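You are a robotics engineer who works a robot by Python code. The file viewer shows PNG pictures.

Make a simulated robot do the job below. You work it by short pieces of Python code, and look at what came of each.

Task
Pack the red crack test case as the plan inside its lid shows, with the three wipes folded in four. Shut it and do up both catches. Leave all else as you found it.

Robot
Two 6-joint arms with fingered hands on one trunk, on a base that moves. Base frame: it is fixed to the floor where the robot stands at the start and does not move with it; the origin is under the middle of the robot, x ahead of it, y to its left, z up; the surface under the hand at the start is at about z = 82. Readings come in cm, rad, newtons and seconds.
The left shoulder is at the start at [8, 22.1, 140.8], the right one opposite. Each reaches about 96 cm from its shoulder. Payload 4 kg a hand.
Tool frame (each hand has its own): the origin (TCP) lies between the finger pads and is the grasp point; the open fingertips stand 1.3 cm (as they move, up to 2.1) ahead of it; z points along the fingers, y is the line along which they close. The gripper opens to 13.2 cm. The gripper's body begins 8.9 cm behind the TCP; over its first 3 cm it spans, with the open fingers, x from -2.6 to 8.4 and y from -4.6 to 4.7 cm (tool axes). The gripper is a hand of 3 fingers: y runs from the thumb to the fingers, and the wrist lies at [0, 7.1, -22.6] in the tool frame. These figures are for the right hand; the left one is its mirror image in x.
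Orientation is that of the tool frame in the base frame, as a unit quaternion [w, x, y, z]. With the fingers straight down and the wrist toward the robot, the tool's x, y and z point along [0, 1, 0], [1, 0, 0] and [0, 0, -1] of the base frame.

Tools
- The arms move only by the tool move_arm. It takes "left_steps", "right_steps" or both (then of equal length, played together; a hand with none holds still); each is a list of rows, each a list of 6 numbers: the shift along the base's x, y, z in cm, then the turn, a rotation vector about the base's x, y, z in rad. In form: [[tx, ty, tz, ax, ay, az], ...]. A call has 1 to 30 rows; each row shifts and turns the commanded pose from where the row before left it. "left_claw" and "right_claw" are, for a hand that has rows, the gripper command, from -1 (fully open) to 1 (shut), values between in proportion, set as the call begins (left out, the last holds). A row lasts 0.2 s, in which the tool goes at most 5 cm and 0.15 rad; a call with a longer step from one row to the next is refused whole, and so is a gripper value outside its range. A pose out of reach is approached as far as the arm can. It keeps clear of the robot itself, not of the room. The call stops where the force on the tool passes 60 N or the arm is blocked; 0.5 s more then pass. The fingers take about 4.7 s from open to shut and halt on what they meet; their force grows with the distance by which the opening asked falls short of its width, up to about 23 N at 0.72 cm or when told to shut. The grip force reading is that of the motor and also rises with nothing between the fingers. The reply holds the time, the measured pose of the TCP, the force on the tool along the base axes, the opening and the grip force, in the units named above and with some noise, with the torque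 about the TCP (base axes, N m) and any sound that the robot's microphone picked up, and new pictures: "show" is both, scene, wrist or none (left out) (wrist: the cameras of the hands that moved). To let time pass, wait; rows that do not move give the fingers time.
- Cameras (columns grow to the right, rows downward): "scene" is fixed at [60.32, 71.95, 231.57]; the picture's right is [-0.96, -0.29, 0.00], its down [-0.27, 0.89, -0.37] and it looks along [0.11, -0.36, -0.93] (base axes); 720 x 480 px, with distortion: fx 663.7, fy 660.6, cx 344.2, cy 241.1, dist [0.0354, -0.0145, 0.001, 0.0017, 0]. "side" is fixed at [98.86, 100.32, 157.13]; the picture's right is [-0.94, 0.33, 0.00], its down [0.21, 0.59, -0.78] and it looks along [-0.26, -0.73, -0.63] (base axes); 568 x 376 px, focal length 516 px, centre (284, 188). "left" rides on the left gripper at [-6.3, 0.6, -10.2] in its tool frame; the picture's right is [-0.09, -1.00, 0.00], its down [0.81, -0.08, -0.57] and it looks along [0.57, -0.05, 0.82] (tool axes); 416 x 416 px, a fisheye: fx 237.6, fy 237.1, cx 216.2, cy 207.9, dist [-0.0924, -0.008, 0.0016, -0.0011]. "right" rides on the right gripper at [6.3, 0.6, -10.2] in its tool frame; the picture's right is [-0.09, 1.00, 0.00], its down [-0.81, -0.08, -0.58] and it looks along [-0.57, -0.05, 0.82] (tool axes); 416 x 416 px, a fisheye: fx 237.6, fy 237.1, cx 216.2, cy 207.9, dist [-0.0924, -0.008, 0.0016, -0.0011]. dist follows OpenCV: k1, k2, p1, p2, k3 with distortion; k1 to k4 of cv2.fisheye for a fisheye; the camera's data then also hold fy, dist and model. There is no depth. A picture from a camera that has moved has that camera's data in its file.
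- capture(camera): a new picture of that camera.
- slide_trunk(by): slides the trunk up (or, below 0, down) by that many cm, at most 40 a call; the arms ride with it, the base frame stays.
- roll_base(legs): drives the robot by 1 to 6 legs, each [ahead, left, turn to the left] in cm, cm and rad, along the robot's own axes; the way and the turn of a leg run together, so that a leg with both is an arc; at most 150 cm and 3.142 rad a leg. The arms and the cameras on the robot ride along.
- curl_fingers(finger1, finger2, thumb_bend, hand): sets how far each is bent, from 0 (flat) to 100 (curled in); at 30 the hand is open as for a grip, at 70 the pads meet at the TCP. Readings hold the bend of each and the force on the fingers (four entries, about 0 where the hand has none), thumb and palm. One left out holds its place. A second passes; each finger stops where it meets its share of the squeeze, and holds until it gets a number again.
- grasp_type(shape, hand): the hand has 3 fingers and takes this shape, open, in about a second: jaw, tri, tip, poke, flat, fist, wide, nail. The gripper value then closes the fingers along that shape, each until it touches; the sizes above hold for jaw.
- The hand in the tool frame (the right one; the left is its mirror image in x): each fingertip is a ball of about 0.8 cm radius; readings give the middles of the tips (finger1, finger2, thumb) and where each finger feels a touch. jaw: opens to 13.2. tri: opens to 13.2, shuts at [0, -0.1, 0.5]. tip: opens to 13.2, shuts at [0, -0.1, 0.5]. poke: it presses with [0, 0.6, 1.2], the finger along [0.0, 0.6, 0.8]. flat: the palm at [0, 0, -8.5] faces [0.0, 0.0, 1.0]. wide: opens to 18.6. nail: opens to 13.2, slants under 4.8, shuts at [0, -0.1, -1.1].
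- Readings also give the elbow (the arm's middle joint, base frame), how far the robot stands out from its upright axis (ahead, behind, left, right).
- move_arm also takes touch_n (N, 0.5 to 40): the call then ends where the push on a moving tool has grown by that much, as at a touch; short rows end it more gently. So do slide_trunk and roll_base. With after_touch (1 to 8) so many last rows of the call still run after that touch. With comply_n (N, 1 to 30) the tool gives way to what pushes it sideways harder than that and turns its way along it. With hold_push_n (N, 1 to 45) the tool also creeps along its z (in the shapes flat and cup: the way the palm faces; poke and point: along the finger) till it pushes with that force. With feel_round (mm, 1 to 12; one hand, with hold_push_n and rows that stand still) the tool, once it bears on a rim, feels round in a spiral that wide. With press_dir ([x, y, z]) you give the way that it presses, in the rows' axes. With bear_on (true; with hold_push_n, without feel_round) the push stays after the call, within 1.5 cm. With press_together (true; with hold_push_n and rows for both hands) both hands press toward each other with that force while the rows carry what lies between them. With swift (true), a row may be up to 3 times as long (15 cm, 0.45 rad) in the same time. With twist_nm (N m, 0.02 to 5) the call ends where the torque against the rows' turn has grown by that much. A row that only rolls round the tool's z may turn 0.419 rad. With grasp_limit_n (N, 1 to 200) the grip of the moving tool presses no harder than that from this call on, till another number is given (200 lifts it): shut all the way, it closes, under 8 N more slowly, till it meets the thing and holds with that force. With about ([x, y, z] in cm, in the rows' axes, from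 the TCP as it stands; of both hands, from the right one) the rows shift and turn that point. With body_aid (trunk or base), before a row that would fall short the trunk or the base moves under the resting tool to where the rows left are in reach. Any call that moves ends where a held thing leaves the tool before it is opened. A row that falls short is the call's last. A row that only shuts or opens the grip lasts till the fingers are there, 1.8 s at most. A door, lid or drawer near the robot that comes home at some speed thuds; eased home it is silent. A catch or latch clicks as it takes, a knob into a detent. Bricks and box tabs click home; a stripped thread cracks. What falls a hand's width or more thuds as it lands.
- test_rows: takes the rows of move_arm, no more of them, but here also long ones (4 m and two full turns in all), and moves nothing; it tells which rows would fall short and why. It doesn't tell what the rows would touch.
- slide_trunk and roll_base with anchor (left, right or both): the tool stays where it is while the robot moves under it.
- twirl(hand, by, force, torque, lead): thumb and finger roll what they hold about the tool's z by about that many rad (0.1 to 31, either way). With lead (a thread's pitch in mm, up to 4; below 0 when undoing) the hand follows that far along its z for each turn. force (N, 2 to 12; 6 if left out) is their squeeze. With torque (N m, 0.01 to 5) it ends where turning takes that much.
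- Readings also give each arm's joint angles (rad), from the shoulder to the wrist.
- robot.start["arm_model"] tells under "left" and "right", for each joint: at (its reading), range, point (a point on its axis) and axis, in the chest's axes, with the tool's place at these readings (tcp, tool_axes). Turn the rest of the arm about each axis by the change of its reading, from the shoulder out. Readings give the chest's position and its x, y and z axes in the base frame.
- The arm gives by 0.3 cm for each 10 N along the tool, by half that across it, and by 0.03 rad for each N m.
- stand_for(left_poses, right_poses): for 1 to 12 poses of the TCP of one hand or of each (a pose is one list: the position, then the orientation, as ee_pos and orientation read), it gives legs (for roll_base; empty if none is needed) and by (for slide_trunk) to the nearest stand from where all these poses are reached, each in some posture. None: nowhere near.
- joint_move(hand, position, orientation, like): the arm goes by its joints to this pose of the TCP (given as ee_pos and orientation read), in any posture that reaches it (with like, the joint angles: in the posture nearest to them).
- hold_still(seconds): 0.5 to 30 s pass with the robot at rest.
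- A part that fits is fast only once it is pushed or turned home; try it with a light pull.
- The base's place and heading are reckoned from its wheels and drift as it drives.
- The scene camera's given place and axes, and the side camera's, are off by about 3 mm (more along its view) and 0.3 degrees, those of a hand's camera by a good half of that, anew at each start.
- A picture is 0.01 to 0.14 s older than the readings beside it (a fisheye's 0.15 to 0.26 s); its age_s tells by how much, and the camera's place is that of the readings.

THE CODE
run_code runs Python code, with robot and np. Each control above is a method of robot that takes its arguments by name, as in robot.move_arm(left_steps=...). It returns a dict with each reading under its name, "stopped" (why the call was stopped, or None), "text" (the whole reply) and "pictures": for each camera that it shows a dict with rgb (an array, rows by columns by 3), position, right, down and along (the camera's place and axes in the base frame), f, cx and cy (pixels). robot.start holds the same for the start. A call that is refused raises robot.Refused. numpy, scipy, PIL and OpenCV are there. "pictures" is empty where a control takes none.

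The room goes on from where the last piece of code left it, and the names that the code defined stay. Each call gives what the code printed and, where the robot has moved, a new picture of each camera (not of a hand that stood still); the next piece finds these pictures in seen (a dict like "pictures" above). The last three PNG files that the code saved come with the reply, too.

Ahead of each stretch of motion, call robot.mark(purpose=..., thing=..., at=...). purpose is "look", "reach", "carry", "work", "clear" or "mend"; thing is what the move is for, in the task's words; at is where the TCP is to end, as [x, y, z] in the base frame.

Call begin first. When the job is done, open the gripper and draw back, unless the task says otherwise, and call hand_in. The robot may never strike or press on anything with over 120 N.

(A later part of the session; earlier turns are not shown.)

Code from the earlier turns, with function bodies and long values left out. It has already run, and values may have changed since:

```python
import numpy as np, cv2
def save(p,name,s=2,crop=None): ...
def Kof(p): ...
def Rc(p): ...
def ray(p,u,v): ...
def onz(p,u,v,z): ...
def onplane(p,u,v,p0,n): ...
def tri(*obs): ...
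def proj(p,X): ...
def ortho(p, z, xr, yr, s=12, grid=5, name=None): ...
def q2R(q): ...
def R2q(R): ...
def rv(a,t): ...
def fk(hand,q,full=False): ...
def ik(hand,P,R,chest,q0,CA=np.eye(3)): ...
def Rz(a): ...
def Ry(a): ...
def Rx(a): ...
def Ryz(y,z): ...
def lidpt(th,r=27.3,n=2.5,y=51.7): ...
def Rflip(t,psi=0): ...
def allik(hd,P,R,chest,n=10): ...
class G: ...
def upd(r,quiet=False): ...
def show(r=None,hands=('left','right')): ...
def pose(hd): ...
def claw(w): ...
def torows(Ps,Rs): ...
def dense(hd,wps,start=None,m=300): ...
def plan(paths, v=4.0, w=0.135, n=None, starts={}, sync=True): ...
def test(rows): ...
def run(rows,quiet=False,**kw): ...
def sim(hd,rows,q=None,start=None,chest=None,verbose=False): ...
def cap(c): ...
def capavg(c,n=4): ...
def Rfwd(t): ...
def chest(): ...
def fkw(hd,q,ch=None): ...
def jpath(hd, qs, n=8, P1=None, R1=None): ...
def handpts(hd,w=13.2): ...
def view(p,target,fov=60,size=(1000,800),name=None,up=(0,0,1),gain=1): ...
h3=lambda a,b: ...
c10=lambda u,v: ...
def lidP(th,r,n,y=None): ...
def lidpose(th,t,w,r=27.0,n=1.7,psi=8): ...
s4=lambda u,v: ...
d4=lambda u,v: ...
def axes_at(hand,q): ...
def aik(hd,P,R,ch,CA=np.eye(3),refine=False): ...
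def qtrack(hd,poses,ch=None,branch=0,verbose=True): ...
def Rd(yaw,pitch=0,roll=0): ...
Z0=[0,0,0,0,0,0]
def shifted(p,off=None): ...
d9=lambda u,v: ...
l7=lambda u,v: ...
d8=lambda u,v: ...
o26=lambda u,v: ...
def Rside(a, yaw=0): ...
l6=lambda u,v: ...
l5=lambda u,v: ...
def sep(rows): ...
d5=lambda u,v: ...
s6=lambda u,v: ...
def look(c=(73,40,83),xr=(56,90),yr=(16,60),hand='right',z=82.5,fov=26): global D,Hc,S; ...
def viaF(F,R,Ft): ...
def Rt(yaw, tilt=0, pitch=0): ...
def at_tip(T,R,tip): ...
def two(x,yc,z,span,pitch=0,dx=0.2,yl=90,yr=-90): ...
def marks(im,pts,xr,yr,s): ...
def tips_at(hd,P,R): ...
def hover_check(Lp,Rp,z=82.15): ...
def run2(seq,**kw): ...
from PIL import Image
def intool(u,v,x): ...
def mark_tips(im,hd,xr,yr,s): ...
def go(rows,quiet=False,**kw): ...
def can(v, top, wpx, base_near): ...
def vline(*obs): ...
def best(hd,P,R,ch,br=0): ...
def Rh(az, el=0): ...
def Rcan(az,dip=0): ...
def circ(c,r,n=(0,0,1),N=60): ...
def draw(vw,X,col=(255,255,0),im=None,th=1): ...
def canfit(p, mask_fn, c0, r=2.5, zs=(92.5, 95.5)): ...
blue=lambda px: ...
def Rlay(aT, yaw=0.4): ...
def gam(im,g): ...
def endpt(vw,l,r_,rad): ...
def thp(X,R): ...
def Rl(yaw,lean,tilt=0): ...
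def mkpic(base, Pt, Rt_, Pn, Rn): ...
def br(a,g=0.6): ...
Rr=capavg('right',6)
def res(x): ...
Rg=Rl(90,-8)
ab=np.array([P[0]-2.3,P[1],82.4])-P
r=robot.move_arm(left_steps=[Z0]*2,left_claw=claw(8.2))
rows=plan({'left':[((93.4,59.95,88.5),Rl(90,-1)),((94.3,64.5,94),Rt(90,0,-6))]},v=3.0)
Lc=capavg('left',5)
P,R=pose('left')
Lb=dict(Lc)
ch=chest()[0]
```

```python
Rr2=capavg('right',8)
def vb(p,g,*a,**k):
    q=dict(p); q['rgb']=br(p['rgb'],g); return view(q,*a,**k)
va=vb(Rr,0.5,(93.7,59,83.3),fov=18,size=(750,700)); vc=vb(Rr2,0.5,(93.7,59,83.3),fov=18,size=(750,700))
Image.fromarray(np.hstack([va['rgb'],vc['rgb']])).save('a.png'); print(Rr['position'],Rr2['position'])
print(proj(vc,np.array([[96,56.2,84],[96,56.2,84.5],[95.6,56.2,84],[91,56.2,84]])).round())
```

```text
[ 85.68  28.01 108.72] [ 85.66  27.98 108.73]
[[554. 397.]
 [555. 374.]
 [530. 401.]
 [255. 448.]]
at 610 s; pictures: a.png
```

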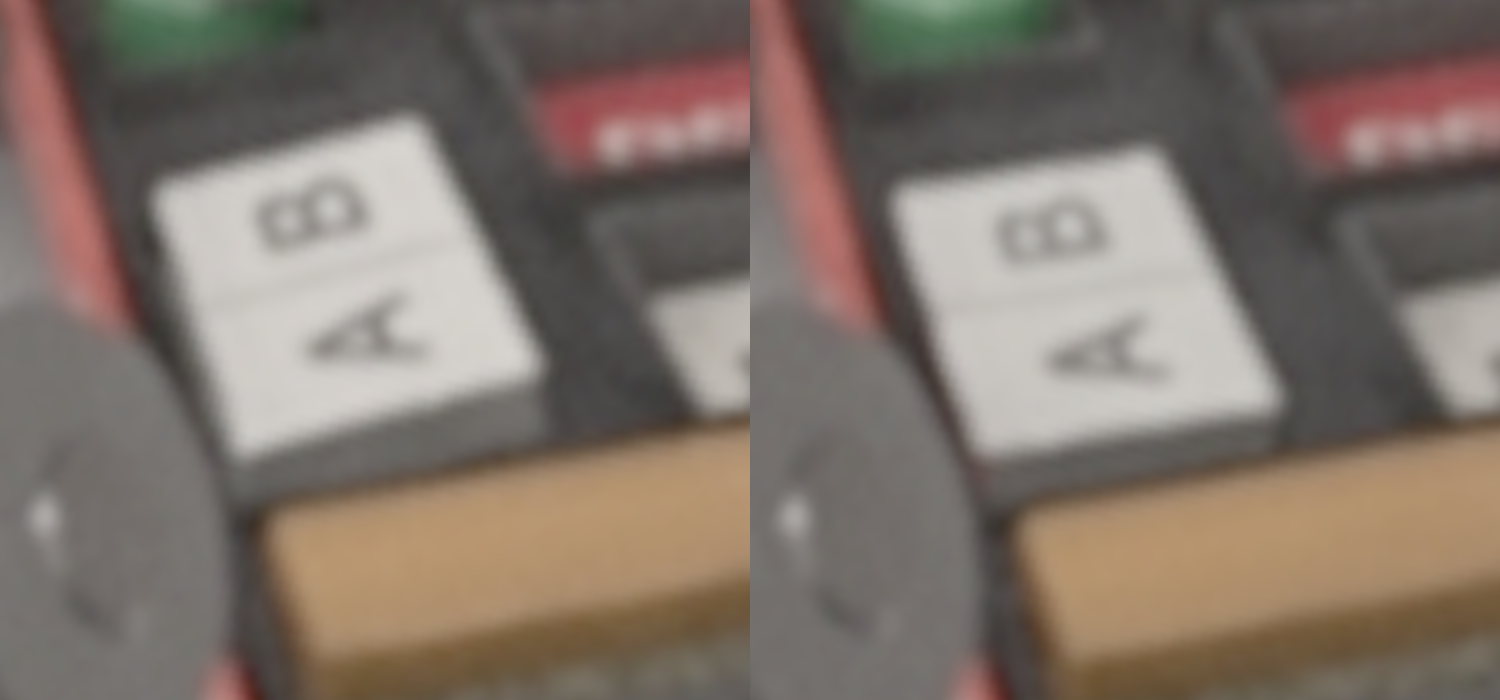

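```python
rows=plan({'left':[((98,82,100),Rz(8)@Rt(90,0,-28)),((103,103,103),Rz(24)@Rt(90,0,-58)),((107.8,120,101),Rcan(38,9))]},v=4.2)
robot.mark(purpose='reach',thing='red dye',at=[107.8,120,101])
go(rows,left_claw=claw(7.0))
Lc=capavg('left',4); P,R=pose('left')
vw=vb(Lc,0.8,(109.7,121.9,91),fov=55,size=(900,1000),name='a.png'); print(Lc['position'])
```

```text
TEST 15 rows: every row is in reach
left fingertips at the last pose, as now bent (base frame): [[105.3, 124.3, 102.1], [105.0, 124.0, 99.7], [111.2, 116.3, 100.9]]
t 614.4 stopped None base [41.81, 61.56, -0.002] chest [41.9, 61.41, 134.72]
  left [107.85, 119.9, 101.02] y [-0.62  0.79  0.  ] z [ 0.78  0.61 -0.15] F [1.7, 3.3, 0.3] w 6.94 gf 0.1 ff [0.0, 0.1, 0.0, 0.0, 0.0, 0.0] q [ 0.66  0.22  0.    1.63  1.11 -0.8   0.62]
  right [85.91, 31.12, 97.05] y [-0.35 -0.92 -0.2 ] z [ 0.5   0.   -0.87] F [0.8, 1.4, 0.0] w 2.39 gf 0.0 ff [0.0, 0.1, 0.0, 0.1, 0.0, 0.0] q [ 0.58 -0.17  0.    2.4  -2.14  1.76 -1.46]
[100.34 114.74 108.79]
at 614 s; pictures: scene, left, side, a.png
```

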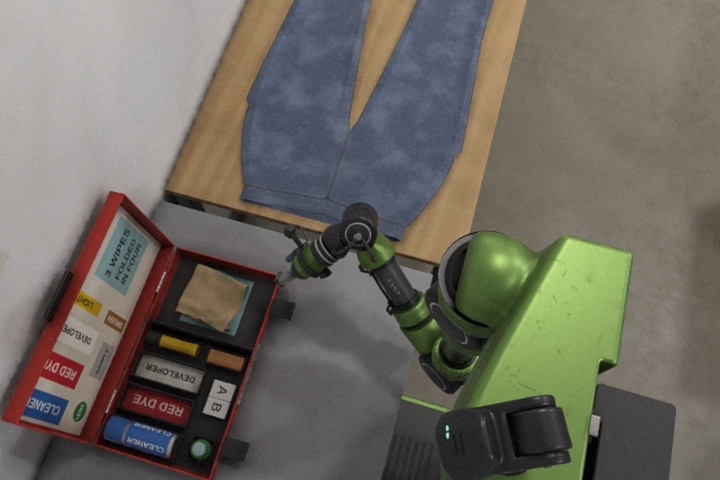

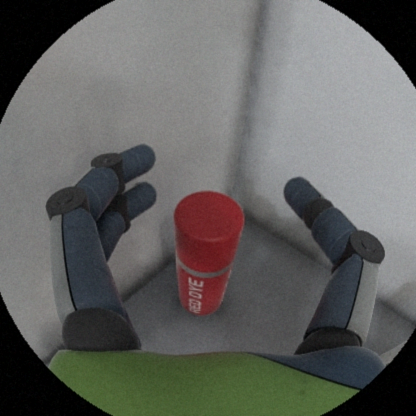

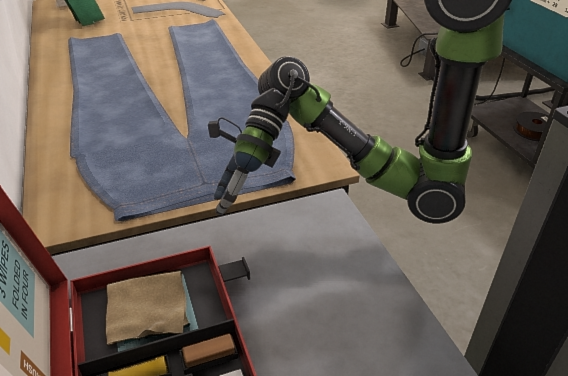

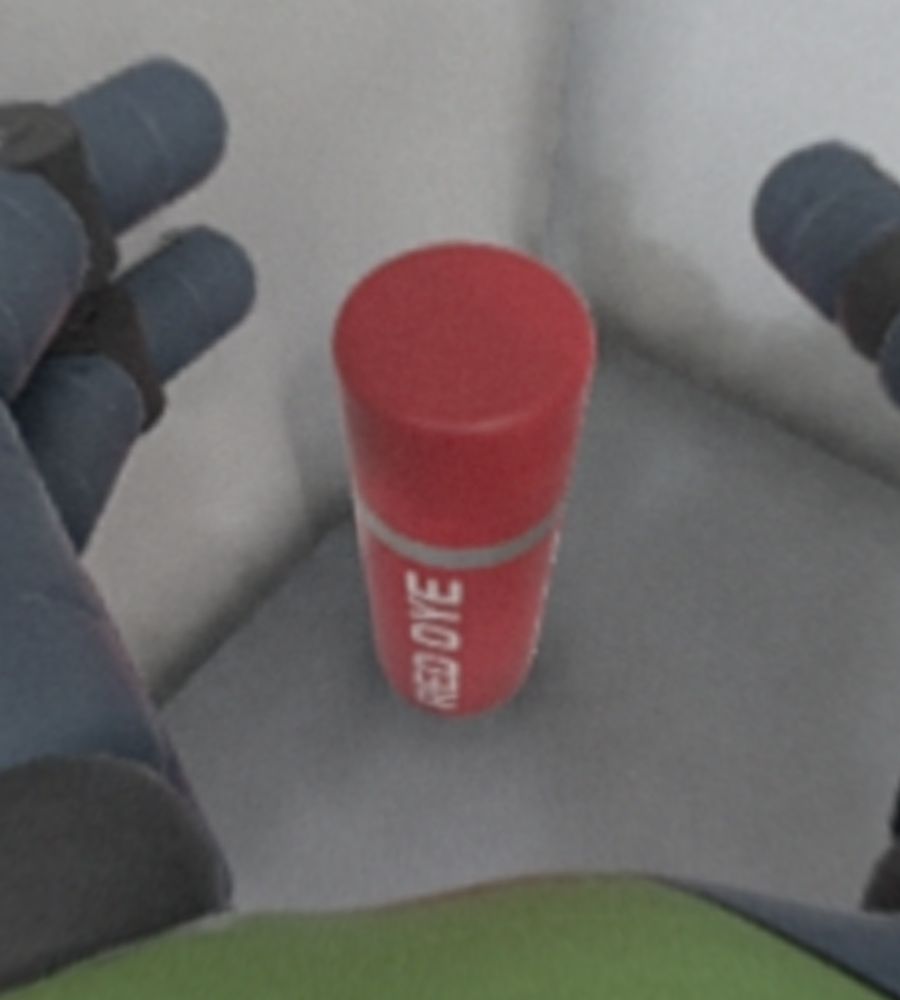

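```python
redm=lambda px:(px[:,0]-px[:,1]>22)
print(canfit(Lc,redm,(109.8,121.8),r=2.4,zs=(92.8,95.5)))
print(canfit(Lc,redm,(109.8,121.8),r=2.4,zs=(84,90)))
for z in (96.0,96.3,96.5,96.8):
    a=onz(vw,463,241,z); b=onz(vw,466,430,z); print(z,((a+b)/2).round(2),np.linalg.norm(a-b).round(2))
o=np.array(Lc['position'])
for z in (81.7,82.0):
    b=onz(vw,457,717,z); d=(b-o)[:2]; d/=np.linalg.norm(d); print(z,(b[:2]+2.4*d).round(2))
```

```text
[[ 92.8  109.32 121.31]
 [ 93.25 109.37 121.33]
 [ 93.7  109.39 121.32]
 [ 94.15 109.4  121.34]
 [ 94.6  109.4  121.33]
 [ 95.05 109.39 121.34]
 [ 95.5  109.34 121.3 ]]
[[ 84.   109.15 121.27]
 [ 85.   109.17 121.27]
 [ 86.   109.14 121.23]
 [ 87.   109.2  121.29]
 [ 88.   109.17 121.25]
 [ 89.   131.14 137.55]
 [ 90.   112.99 124.06]]
96.0 [110.61 122.22  96.  ] 5.3
96.3 [110.36 122.05  96.3 ] 5.18
96.5 [110.2  121.93  96.5 ] 5.1
96.8 [109.96 121.75  96.8 ] 4.97
81.7 [110.01 121.78]
82.0 [109.92 121.72]
at 614 s; pictures: none, as the robot has not moved
```

```python
Rg=Rcan(38,2.5); C=np.array([109.75,121.6,89.25]); Pg=C-Rg@[0,-0.18,0.7]; Pg[2]=89.25; print(Pg)
rows=plan({'left':[(Pg+[-0.5,-0.45,7.5],Rcan(38,6)),(Pg+[0,0,3],Rcan(38,3.5)),(Pg,Rg)]},v=2.5)
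robot.mark(purpose='reach',thing='red dye',at=list(Pg.round(1)))
go(rows)
Lc=capavg('left',5); P,R=pose('left')
def canfit2(p,fn,c0,r=2.4,zs=(92.8,95.5),n=5):
    o=np.array(p['position']); a0=np.arctan2(c0[1]-o[1],c0[0]-o[0]); out=[]
    D0=np.hypot(c0[0]-o[0],c0[1]-o[1]); t=np.sqrt(D0**2-r**2); hw=np.arcsin(r/D0)
    A=a0+np.linspace(-1.5,1.5,1501)*hw
    for z in np.linspace(*zs,n):
        X=np.stack([o[0]+t*np.cos(A),o[1]+t*np.sin(A),np.full_like(A,z)],-1); uv=proj(p,X).astype(np.float32)
        v=fn(cv2.remap(p['rgb'].astype(np.float32),uv[None,:,0],uv[None,:,1],cv2.INTER_CUBIC)[0])
        from scipy.ndimage import gaussian_filter1d as gf
        g=np.gradient(gf(v,10)); lo=np.argmax(g[:750]); hi=750+np.argmin(g[750:])
        hh=(A[hi]-A[lo])/2; c=(A[hi]+A[lo])/2; d=r/np.sin(hh); out.append([z,o[0]+d*np.cos(c),o[1]+d*np.sin(c)])
    return np.array(out).round(2)
f=canfit2(Lc,lambda px:px[:,0]-px[:,1],C); print(f)
c=np.r_[np.median(f[:,1:],0),P[2]]; print('tool',(R.T@(c-P)).round(2))
print(canfit2(Lc,lambda px:px[:,0]-px[:,1],C,zs=(83.5,86)))
vw=vb(Lc,0.8,(109.7,121.9,89.5),fov=75,size=(900,1000),name='a.png'); print(Lc['position'])
```

```text
[109.09 121.31  89.25]
TEST 6 rows: every row is in reach
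left fingertips at the last pose, as now bent (base frame): [[106.9, 125.1, 90.4], [106.8, 125.1, 88.0], [112.1, 118.2, 89.2]]
t 616.2 stopped None base [41.81, 61.55, -0.002] chest [41.92, 61.42, 134.72]
  left [109.06, 121.36, 89.21] y [-0.62  0.79 -0.  ] z [ 0.79  0.61 -0.05] F [1.0, 4.1, 1.4] w 6.94 gf 0.1 ff [0.1, 0.0, 0.0, 0.0, 0.0, 0.0] q [ 0.67  0.29  0.    1.11  1.71 -0.72 -0.18]
  right [85.92, 31.13, 97.05] y [-0.35 -0.92 -0.2 ] z [ 0.5   0.   -0.87] F [0.9, 1.2, -0.2] w 2.39 gf 0.0 ff [0.1, 0.0, 0.0, 0.0, 0.0, 0.0] q [ 0.58 -0.17  0.    2.4  -2.14  1.76 -1.46]
[[ 92.8  109.37 121.48]
 [ 93.48 109.36 121.47]
 [ 94.15 109.37 121.47]
 [ 94.82 109.35 121.46]
 [ 95.5  109.35 121.46]]
tool [-0.02 -0.1   0.3 ]
[[ 83.5  119.99 125.52]
 [ 84.12 120.1  125.6 ]
 [ 84.75 115.74 123.95]
 [ 85.38 109.28 121.45]
 [ 86.   119.99 125.52]]
[100.93 115.74  95.98]
at 616 s; pictures: scene, left, side, a.png
```

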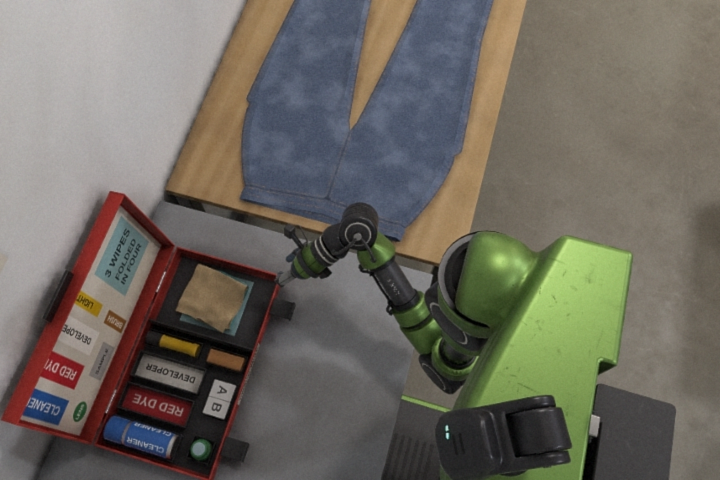

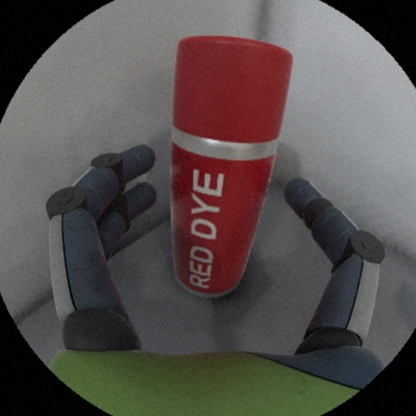

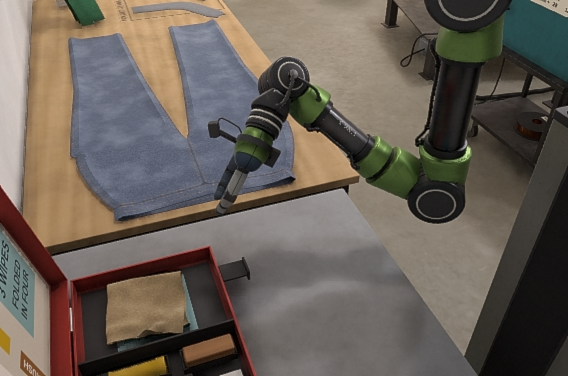

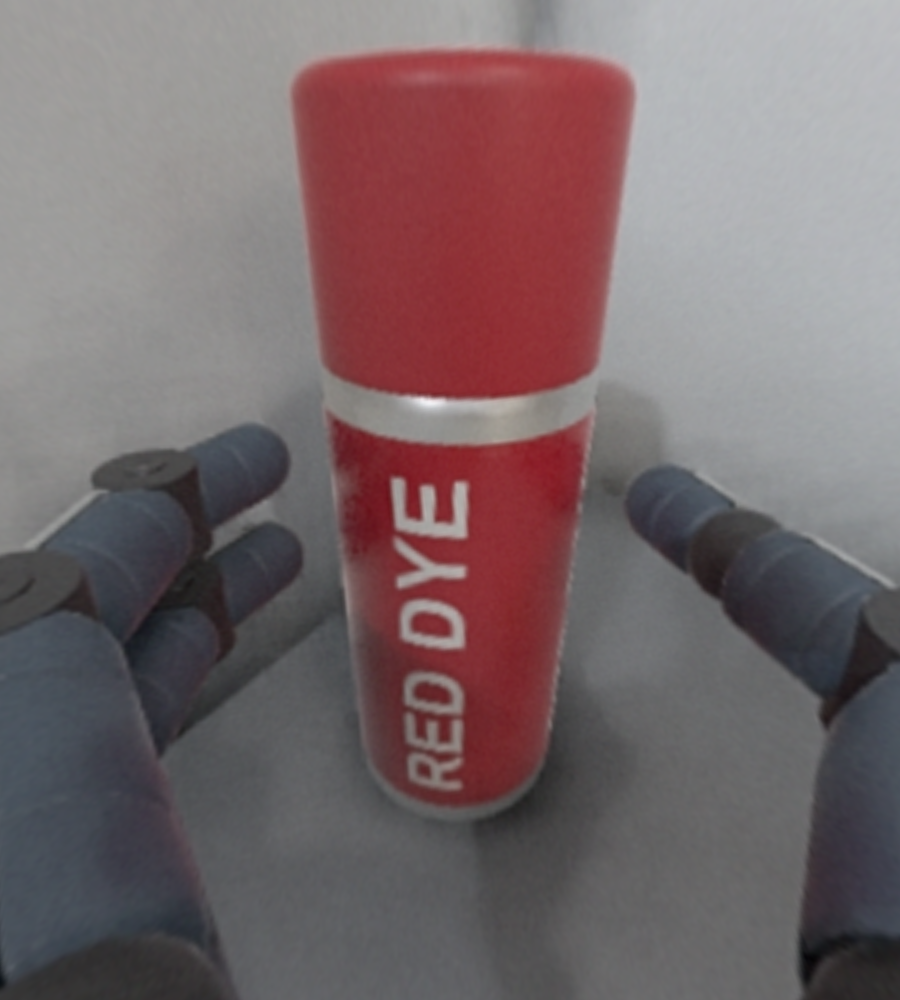

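```python
o=np.array(Lc['position'])
for z in (81.7,82.0):
    b=onz(vw,457,822,z); d=(b-o)[:2]; d/=np.linalg.norm(d); c=np.r_[b[:2]+2.4*d,P[2]]; print(z,(R.T@(c-P)).round(2))
dv=R@[0,0.05,-0.22]; dv[2]=0
r=robot.move_arm(left_steps=[list(dv)+[0,0,0],Z0],left_claw=claw(5.8)); upd(r,True)
r=robot.move_arm(left_steps=[Z0]*3,left_claw=claw(3.6),grasp_limit_n=9); upd(r)
print(G.last['left_fingertips'])
Lc=capavg('left',4); P,R=pose('left')
f=canfit2(Lc,lambda px:px[:,0]-px[:,1],C); print(f)
c=np.r_[np.median(f[:,1:],0),P[2]]; print('tool',(R.T@(c-P)).round(2))
```

```text
81.7 [-0.04 -0.19  0.78]
82.0 [-0.03 -0.18  0.6 ]
t 618.7 stopped None base [41.81, 61.56, -0.002] chest [41.91, 61.42, 134.72]
  left [108.89, 121.22, 89.18] y [-0.62  0.79 -0.  ] z [ 0.79  0.62 -0.05] F [1.3, 3.6, 1.2] w 4.63 gf 9.2 ff [4.2, 3.4, 0.0, 0.0, 7.6, 0.0] q [ 0.67  0.28  0.    1.12  1.71 -0.72 -0.18]
  right [85.91, 31.13, 97.06] y [-0.35 -0.92 -0.2 ] z [ 0.5   0.   -0.87] F [0.9, 1.7, -0.1] w 2.39 gf 0.0 ff [0.1, 0.0, 0.0, 0.0, 0.0, 0.0] q [ 0.58 -0.17  0.    2.4  -2.14  1.76 -1.46]
  > left_touch: [[-1.22, 2.51, 0.57], [1.2, 2.49, 0.58], [0.0, -2.43, 0.49]]
[[-1.19, 3.05, 0.45], [1.18, 3.09, 0.56], [0.04, -3.16, 0.4]]
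[[ 92.8  110.23 121.92]
 [ 93.48 109.38 121.39]
 [ 94.15 109.37 121.39]
 [ 94.82 109.38 121.39]
 [ 95.5  109.37 121.37]]
tool [-0.02 -0.17  0.49]
at 619 s; pictures: scene, left, side
```

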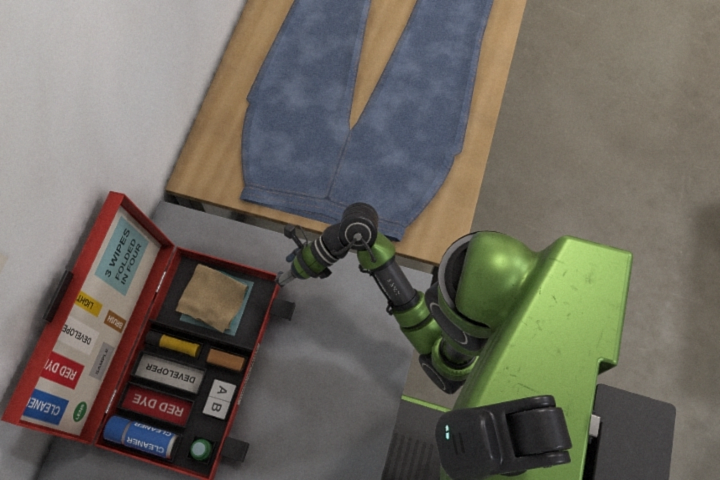

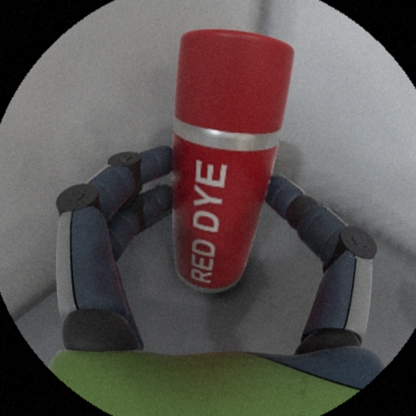

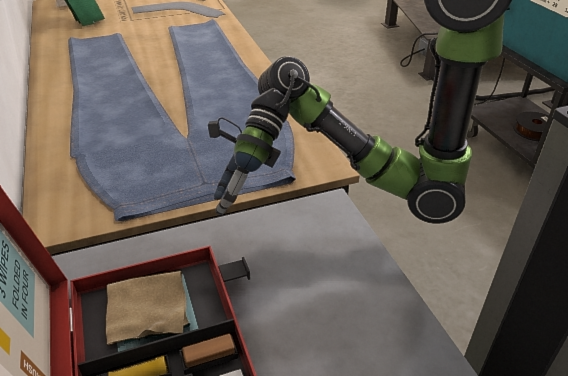

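```python
aT=R.T@[0,0,1.]; print(aT.round(3))
vw=vb(Lc,0.8,(109.4,121.4,90),fov=80,size=(900,1000)); im=vw['rgb'].copy()
cc=np.array([109.38,121.39])+0.33*R[:2,2]
for z,rr in ((82.0,2.48),(96.7,2.48),(97.0,2.48)): draw(vw,circ((*cc,z),rr),(255,255,0) if z!=97 else (0,255,255),im)
Image.fromarray(im).save('a.png')
RL=Rlay(aT); print(RL.round(3))
rows=plan({'left':[(P+[-0.3,-0.5,3.5],Rcan(37,3)),((105,112,98),Rcan(28,18)),((101,97,101),Rz(14)@Rt(90,0,-45)),((102,80,98.5),Rz(4)@Rt(90,0,-18)),((105.5,65.3,92.5),RL)]},v=3.6); test(rows);
```

```text
[-1.   -0.   -0.05]
[[-1.   -0.01 -0.05]
 [-0.01  1.   -0.  ]
 [ 0.05  0.   -1.  ]]
TEST 22 rows: every row is in reach
left fingertips at the last pose, as now bent (base frame): [[106.6, 68.5, 92.0], [104.2, 68.5, 92.1], [105.5, 62.3, 92.1]]
at 619 s; pictures: scene, side, a.png
```

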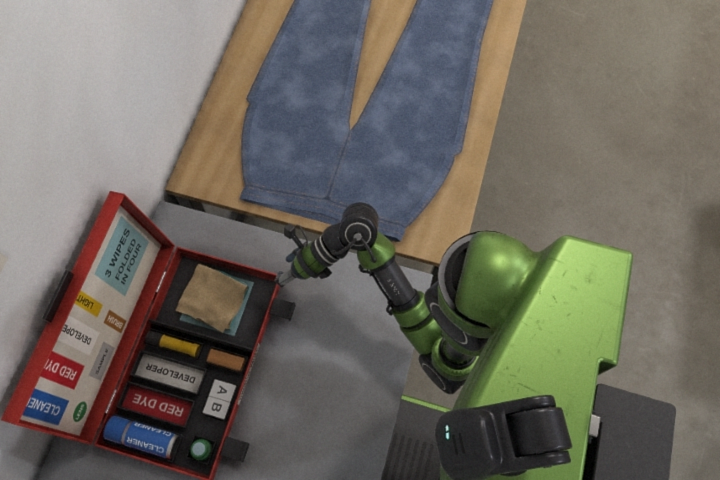

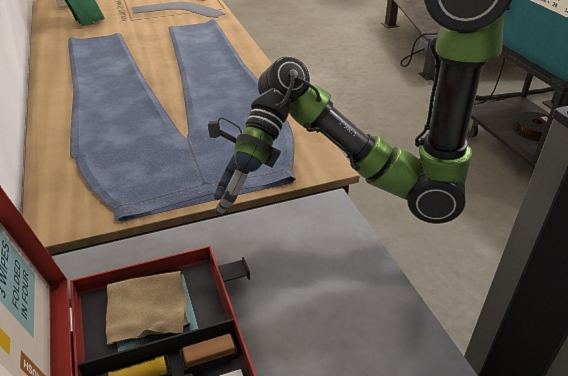

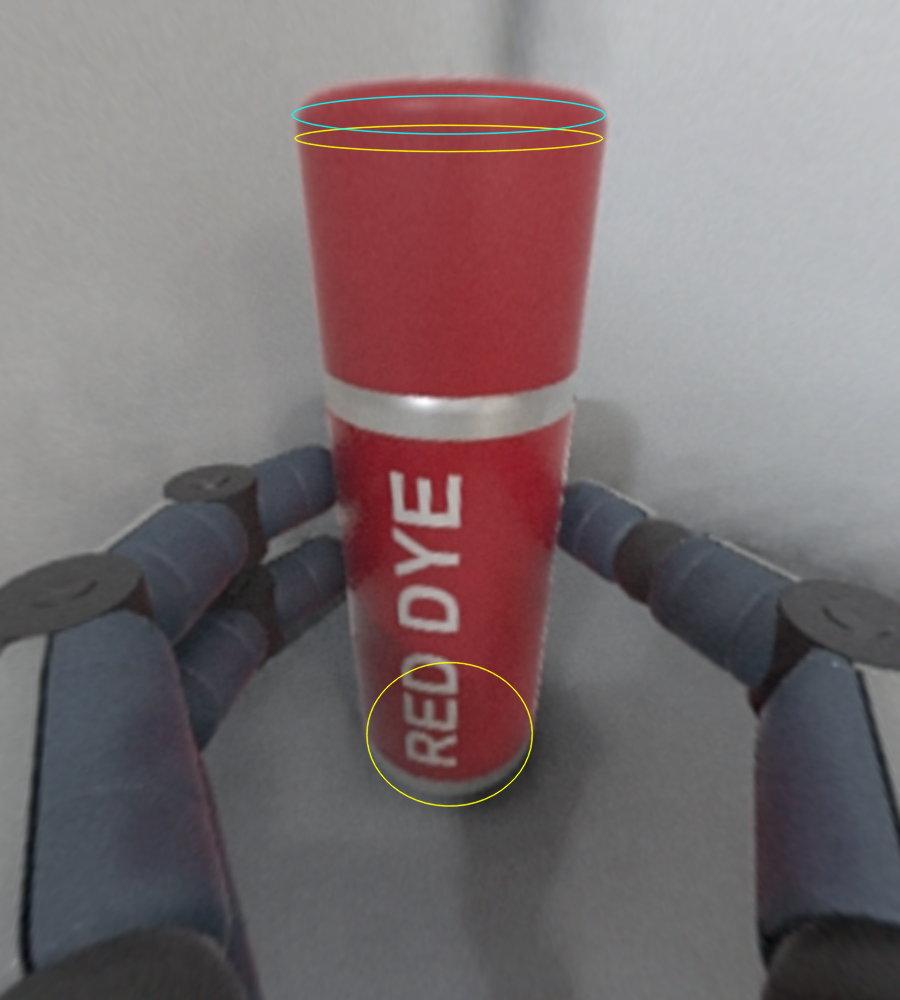

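```python
robot.mark(purpose='carry',thing='red dye',at=[105.6,65.3,92.0])
rows=plan({'left':[(P+[-0.3,-0.5,3.5],Rcan(37,3)),((105,112,98),Rcan(28,18)),((101,97,101),Rz(14)@Rt(90,0,-45)),((102,80,98.5),Rz(4)@Rt(90,0,-18)),((105.6,65.3,92.0),RL)]},v=3.6)
go(rows)
Lc=capavg('left',5); P,R=pose('left')
Lb=dict(Lc); Lb['rgb']=br(Lc['rgb'],0.6)
a=ortho(Lb,84.0,(96,118),(57,73),45,1); b=ortho(Lb,P[2]-0.85,(96,118),(57,73),45,1)
Image.fromarray(np.hstack([np.array(a),np.array(b)])).save('a.png'); print(Lc['position'],G.last['left_fingertips'])
```

```text
TEST 22 rows: every row is in reach
left fingertips at the last pose, as now bent (base frame): [[106.7, 68.5, 91.5], [104.3, 68.5, 91.6], [105.6, 62.3, 91.6]]
t 624.3 stopped None base [41.81, 61.55, -0.002] chest [42.02, 61.28, 134.72]
  left [105.62, 65.35, 92.0] y [-0.01  1.    0.  ] z [-0.04 -0.   -1.  ] F [0.3, -0.1, -1.3] w 4.51 gf 8.7 ff [4.7, 3.2, 0.1, 0.1, 7.6, 0.1] q [-0.19  0.6   0.    1.34  0.7  -1.76  1.98]
  right [85.93, 31.03, 97.02] y [-0.35 -0.92 -0.2 ] z [ 0.5   0.   -0.87] F [1.1, 0.9, -0.1] w 2.39 gf 0.1 ff [0.2, 0.0, 0.0, 0.0, 0.0, 0.0] q [ 0.58 -0.17  0.    2.4  -2.14  1.76 -1.47]
  > left_touch: [[-1.18, 2.55, 0.62], [1.18, 2.49, 0.58], [0.06, -2.38, 0.53]]
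[112.41  66.02 101.95] [[-1.19, 3.05, 0.45], [1.18, 3.19, 0.62], [0.04, -3.16, 0.4]]
at 624 s; pictures: scene, left, side, a.png
```

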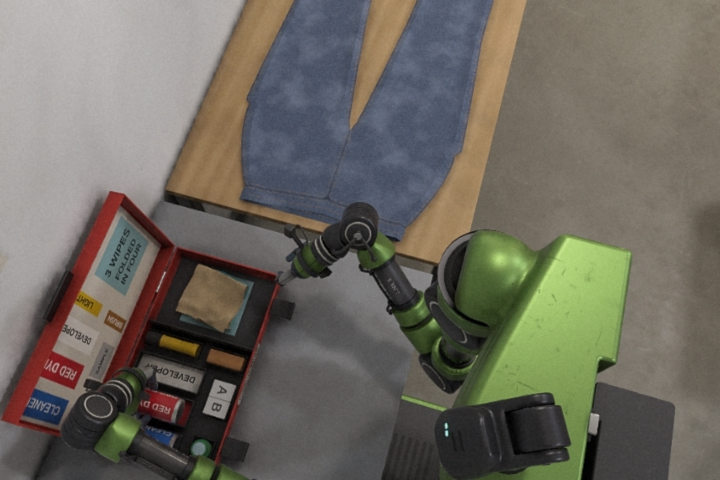

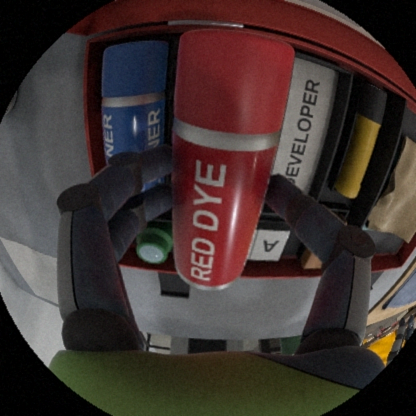

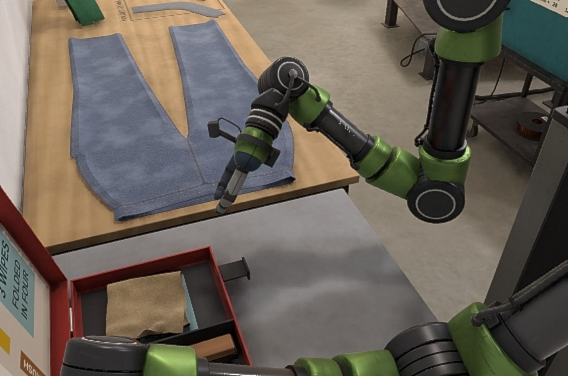

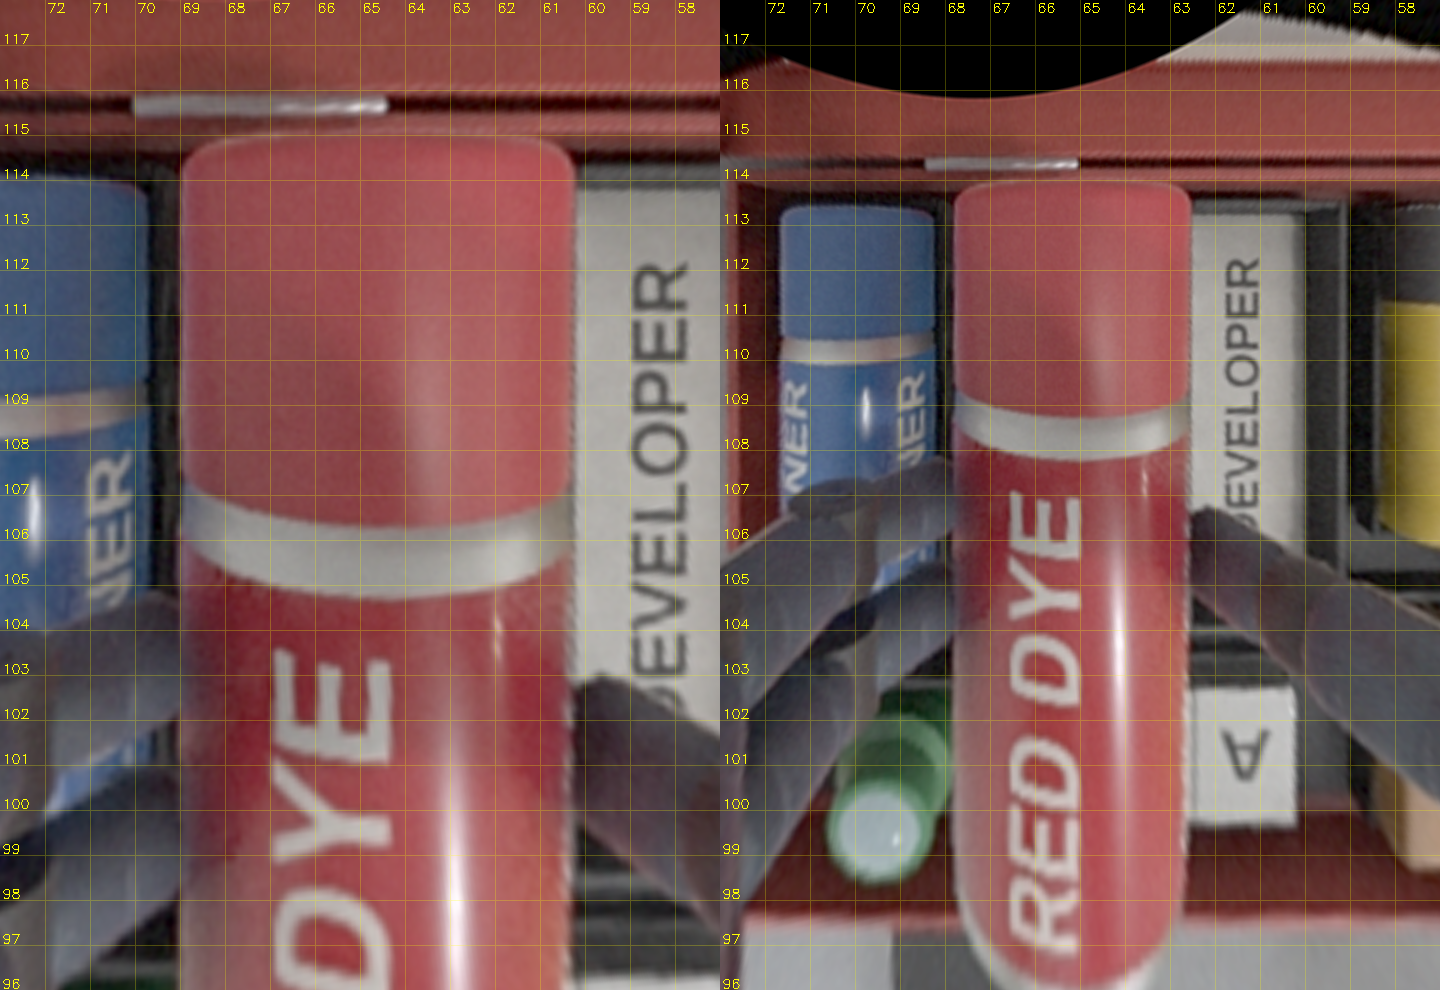

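```python
tg=np.array([105.8,65.08])
rows=plan({'left':[([*tg,90.0],RL),([*tg,88.0],RL)]},v=1.5)
robot.mark(purpose='carry',thing='red dye',at=[*tg,85.9])
go(rows,True)
Lc=capavg('left',4); P,R=pose('left'); print(P)
Lb=dict(Lc); Lb['rgb']=br(Lc['rgb'],0.6)
a=ortho(Lb,84.0,(106,117),(55,75),70,1,'a.png'); print(Lc['position'])
```

```text
TEST 3 rows: every row is in reach
left fingertips at the last pose, as now bent (base frame): [[106.9, 68.2, 87.5], [104.5, 68.3, 87.5], [105.8, 62.0, 87.6]]
[105.78  65.16  87.99]
[112.58  65.81  97.92]
at 625 s; pictures: scene, left, side, a.png
```

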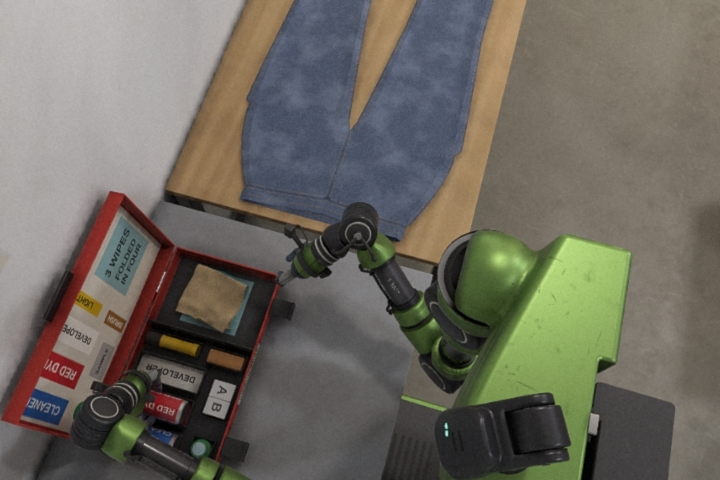

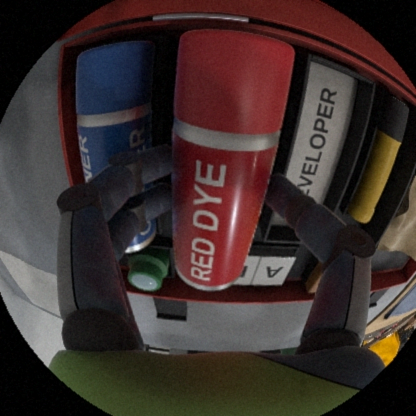

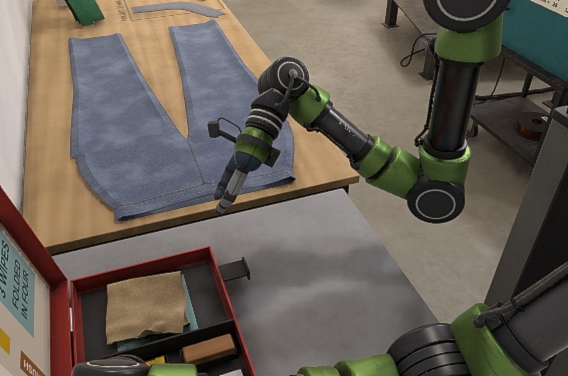

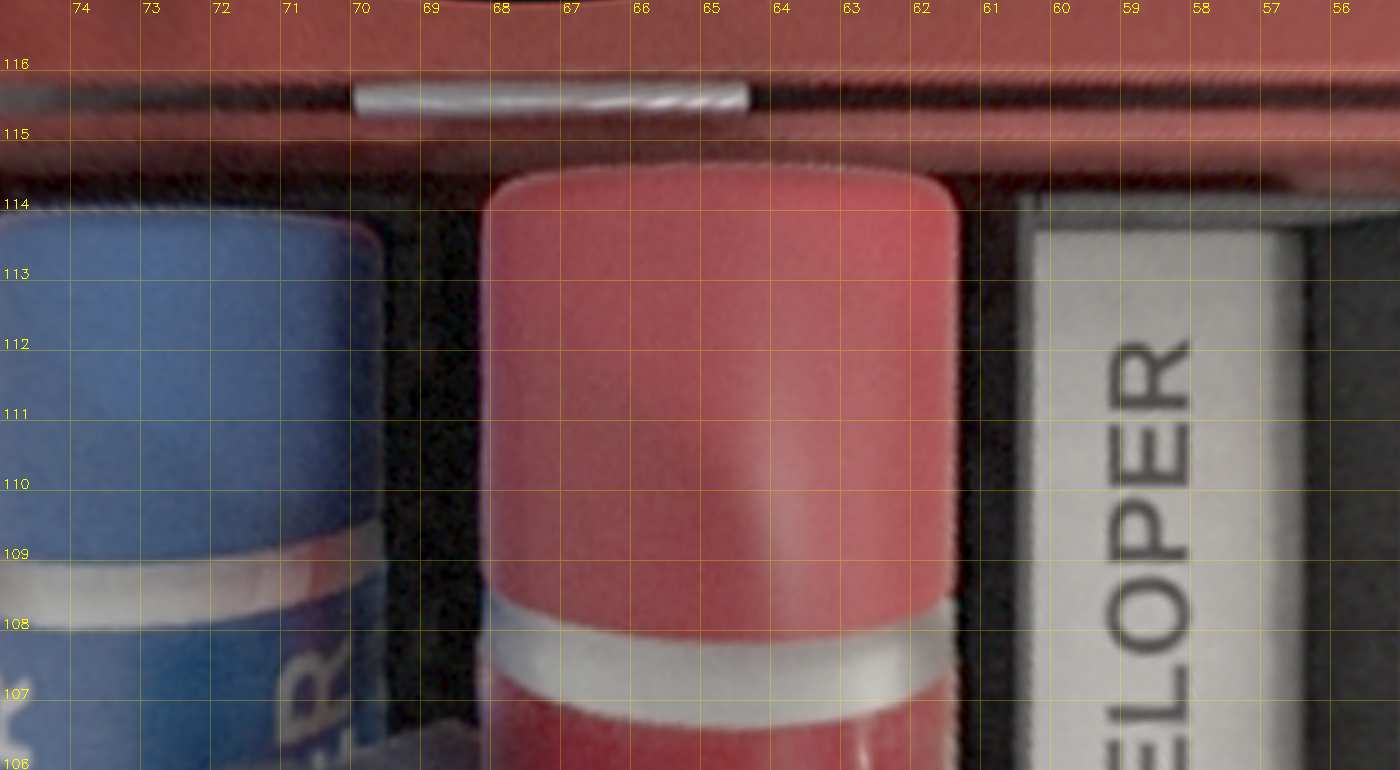

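```python
r=robot.move_arm(left_steps=[[-0.09,0,-0.4,0,0,0]]+[[0,0,-0.35,0,0,0]]*7,touch_n=3.5); upd(r)
Lc=capavg('left',4); P,R=pose('left'); print(G.last['left_moment'])
save(dict(Lc,rgb=br(Lc['rgb'],0.6)),'a.png',2)
```

```text
t 627.7 stopped stopped in row 8 (left hand): the force on the tool changed by as much as was asked; the commanded pose now lies on the row's line, as far along as the tool got base [41.81, 61.55, -0.002] chest [42.01, 61.27, 134.71]
  left [105.73, 65.06, 85.65] y [-0.01  1.    0.  ] z [-0.04 -0.   -1.  ] F [0.4, -0.3, 0.5] w 4.51 gf 8.8 ff [5.6, 3.4, 0.0, 0.0, 9.1, 0.1] q [-0.2   0.57  0.    1.2   0.69 -1.63  1.88]
  right [85.96, 31.02, 97.0] y [-0.35 -0.92 -0.2 ] z [ 0.5   0.   -0.87] F [0.7, 1.2, -0.2] w 2.39 gf 0.1 ff [0.0, 0.0, 0.1, 0.1, 0.0, 0.1] q [ 0.58 -0.17  0.    2.4  -2.14  1.76 -1.47]
  > left_touch: [[-1.23, 2.57, 0.58], [1.18, 2.59, 0.58], [0.06, -2.52, 0.59]]
[0.02, 0.03, 0.0]
at 628 s; pictures: scene, left, side, a.png
```

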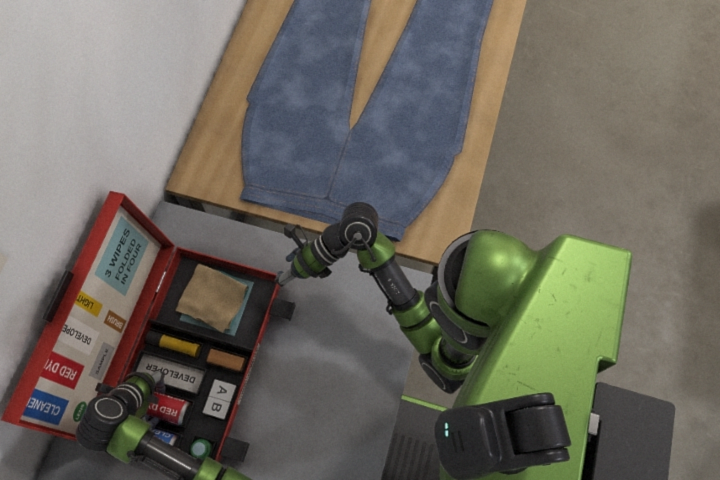

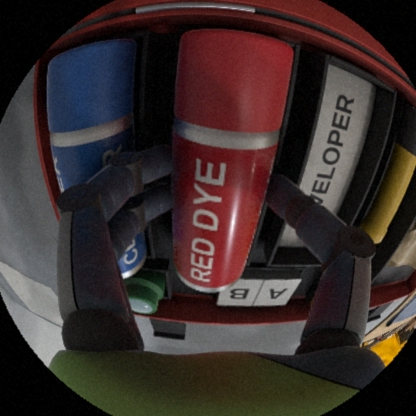

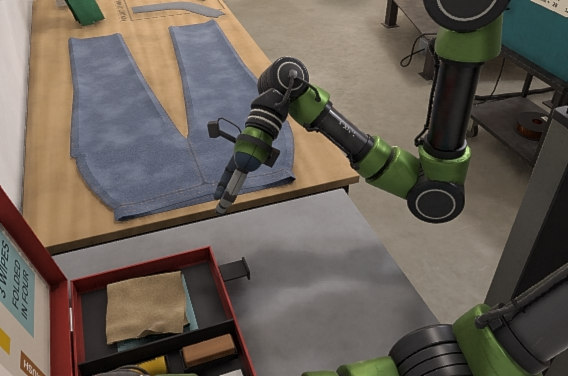

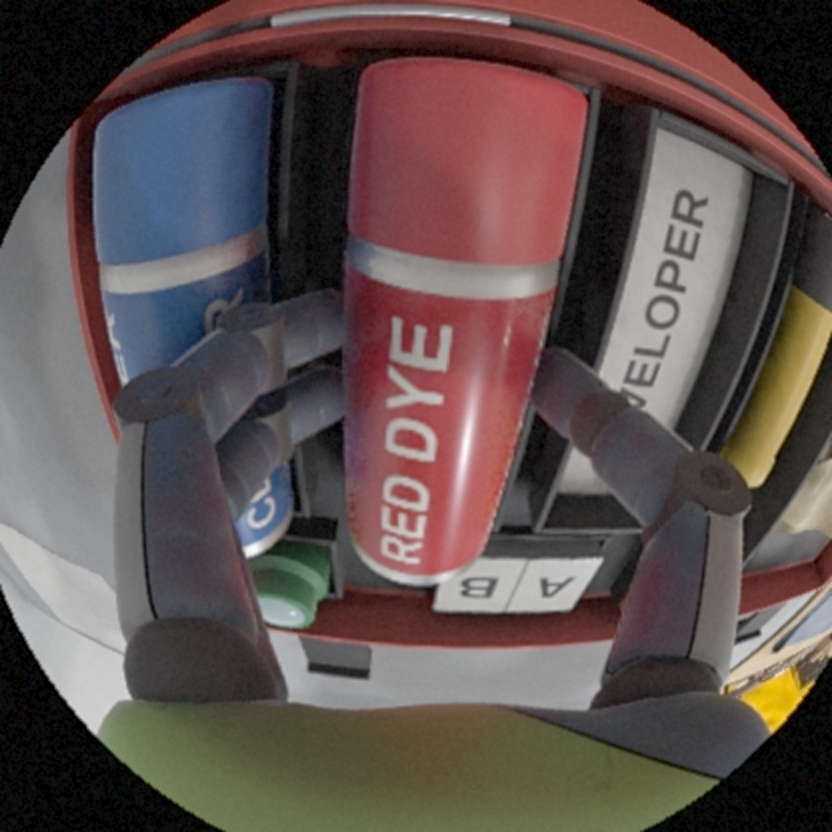

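```python
robot.mark(purpose='clear',thing='red dye',at=[105.5,65.3,91])
r=robot.move_arm(left_steps=[Z0]*2,left_claw=claw(5.7)); upd(r)
rows=plan({'left':[((105.6,65.1,91.5),RL)]},v=2.5); go(rows,True)
Lq=cap('left'); Pq,Rq=pose('left')
rows=plan({'left':[((104.5,70,98),Rz(2)@Rt(90,0,-15)),((105,82,102.5),Rz(8)@Rt(90,0,-50)),((110.3,92.3,101),Rcan(14,9))]},v=4.0)
robot.mark(purpose='reach',thing='developer',at=[110.3,92.3,101])
go(rows,left_claw=claw(7.0))
Lc=capavg('left',4); P,R=pose('left')
vw=vb(Lc,0.8,(112.7,93,91),fov=55,size=(900,1000),name='a.png'); print(Lc['position'])
ortho(dict(Lq,rgb=br(Lq['rgb'],0.6)),84.5,(96,117),(53,77),45,1,'b.png');
```

```text
t 629.6 stopped None base [41.81, 61.55, -0.002] chest [41.97, 61.19, 134.72]
  left [105.72, 64.93, 85.77] y [-0.01  1.    0.  ] z [-0.05  0.   -1.  ] F [0.3, -4.3, 1.0] w 5.6 gf 0.1 ff [3.6, 0.9, 0.0, 0.0, 0.0, 0.1] q [-0.2   0.58  0.    1.19  0.69 -1.63  1.89]
  right [85.91, 30.96, 97.0] y [-0.35 -0.91 -0.2 ] z [ 0.5   0.   -0.87] F [0.9, 1.5, 0.0] w 2.39 gf 0.1 ff [0.1, 0.0, 0.0, 0.0, 0.0, 0.0] q [ 0.58 -0.17  0.    2.4  -2.14  1.76 -1.47]
  > left_touch: [[-1.27, 5.64, -0.69], [1.03, 5.73, -0.66], -]
TEST 3 rows: every row is in reach
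left fingertips at the last pose, as now bent (base frame): [[106.7, 68.9, 90.8], [104.3, 69.0, 90.8], [105.6, 61.7, 91.0]]
TEST 12 rows: every row is in reach
left fingertips at the last pose, as now bent (base frame): [[110.0, 96.0, 102.1], [109.7, 95.9, 99.7], [111.6, 88.8, 100.9]]
t 633.9 stopped None base [41.81, 61.55, -0.002] chest [41.88, 61.34, 134.72]
  left [110.25, 92.33, 101.02] y [-0.25  0.97 -0.  ] z [ 0.96  0.24 -0.15] F [0.0, 3.3, 1.5] w 6.92 gf 0.0 ff [0.0, 0.1, 0.0, 0.0, 0.0, 0.0] q [ 0.27  0.03  0.    1.87  1.09 -0.84  0.66]
  right [85.9, 31.07, 97.04] y [-0.35 -0.92 -0.2 ] z [ 0.5   0.   -0.87] F [0.6, 0.9, -0.1] w 2.39 gf 0.1 ff [0.1, 0.0, 0.0, 0.0, 0.0, 0.1] q [ 0.58 -0.17  0.    2.4  -2.14  1.76 -1.46]
[101.29  90.71 108.83]
at 634 s; pictures: scene, left, side, a.png, b.png
```

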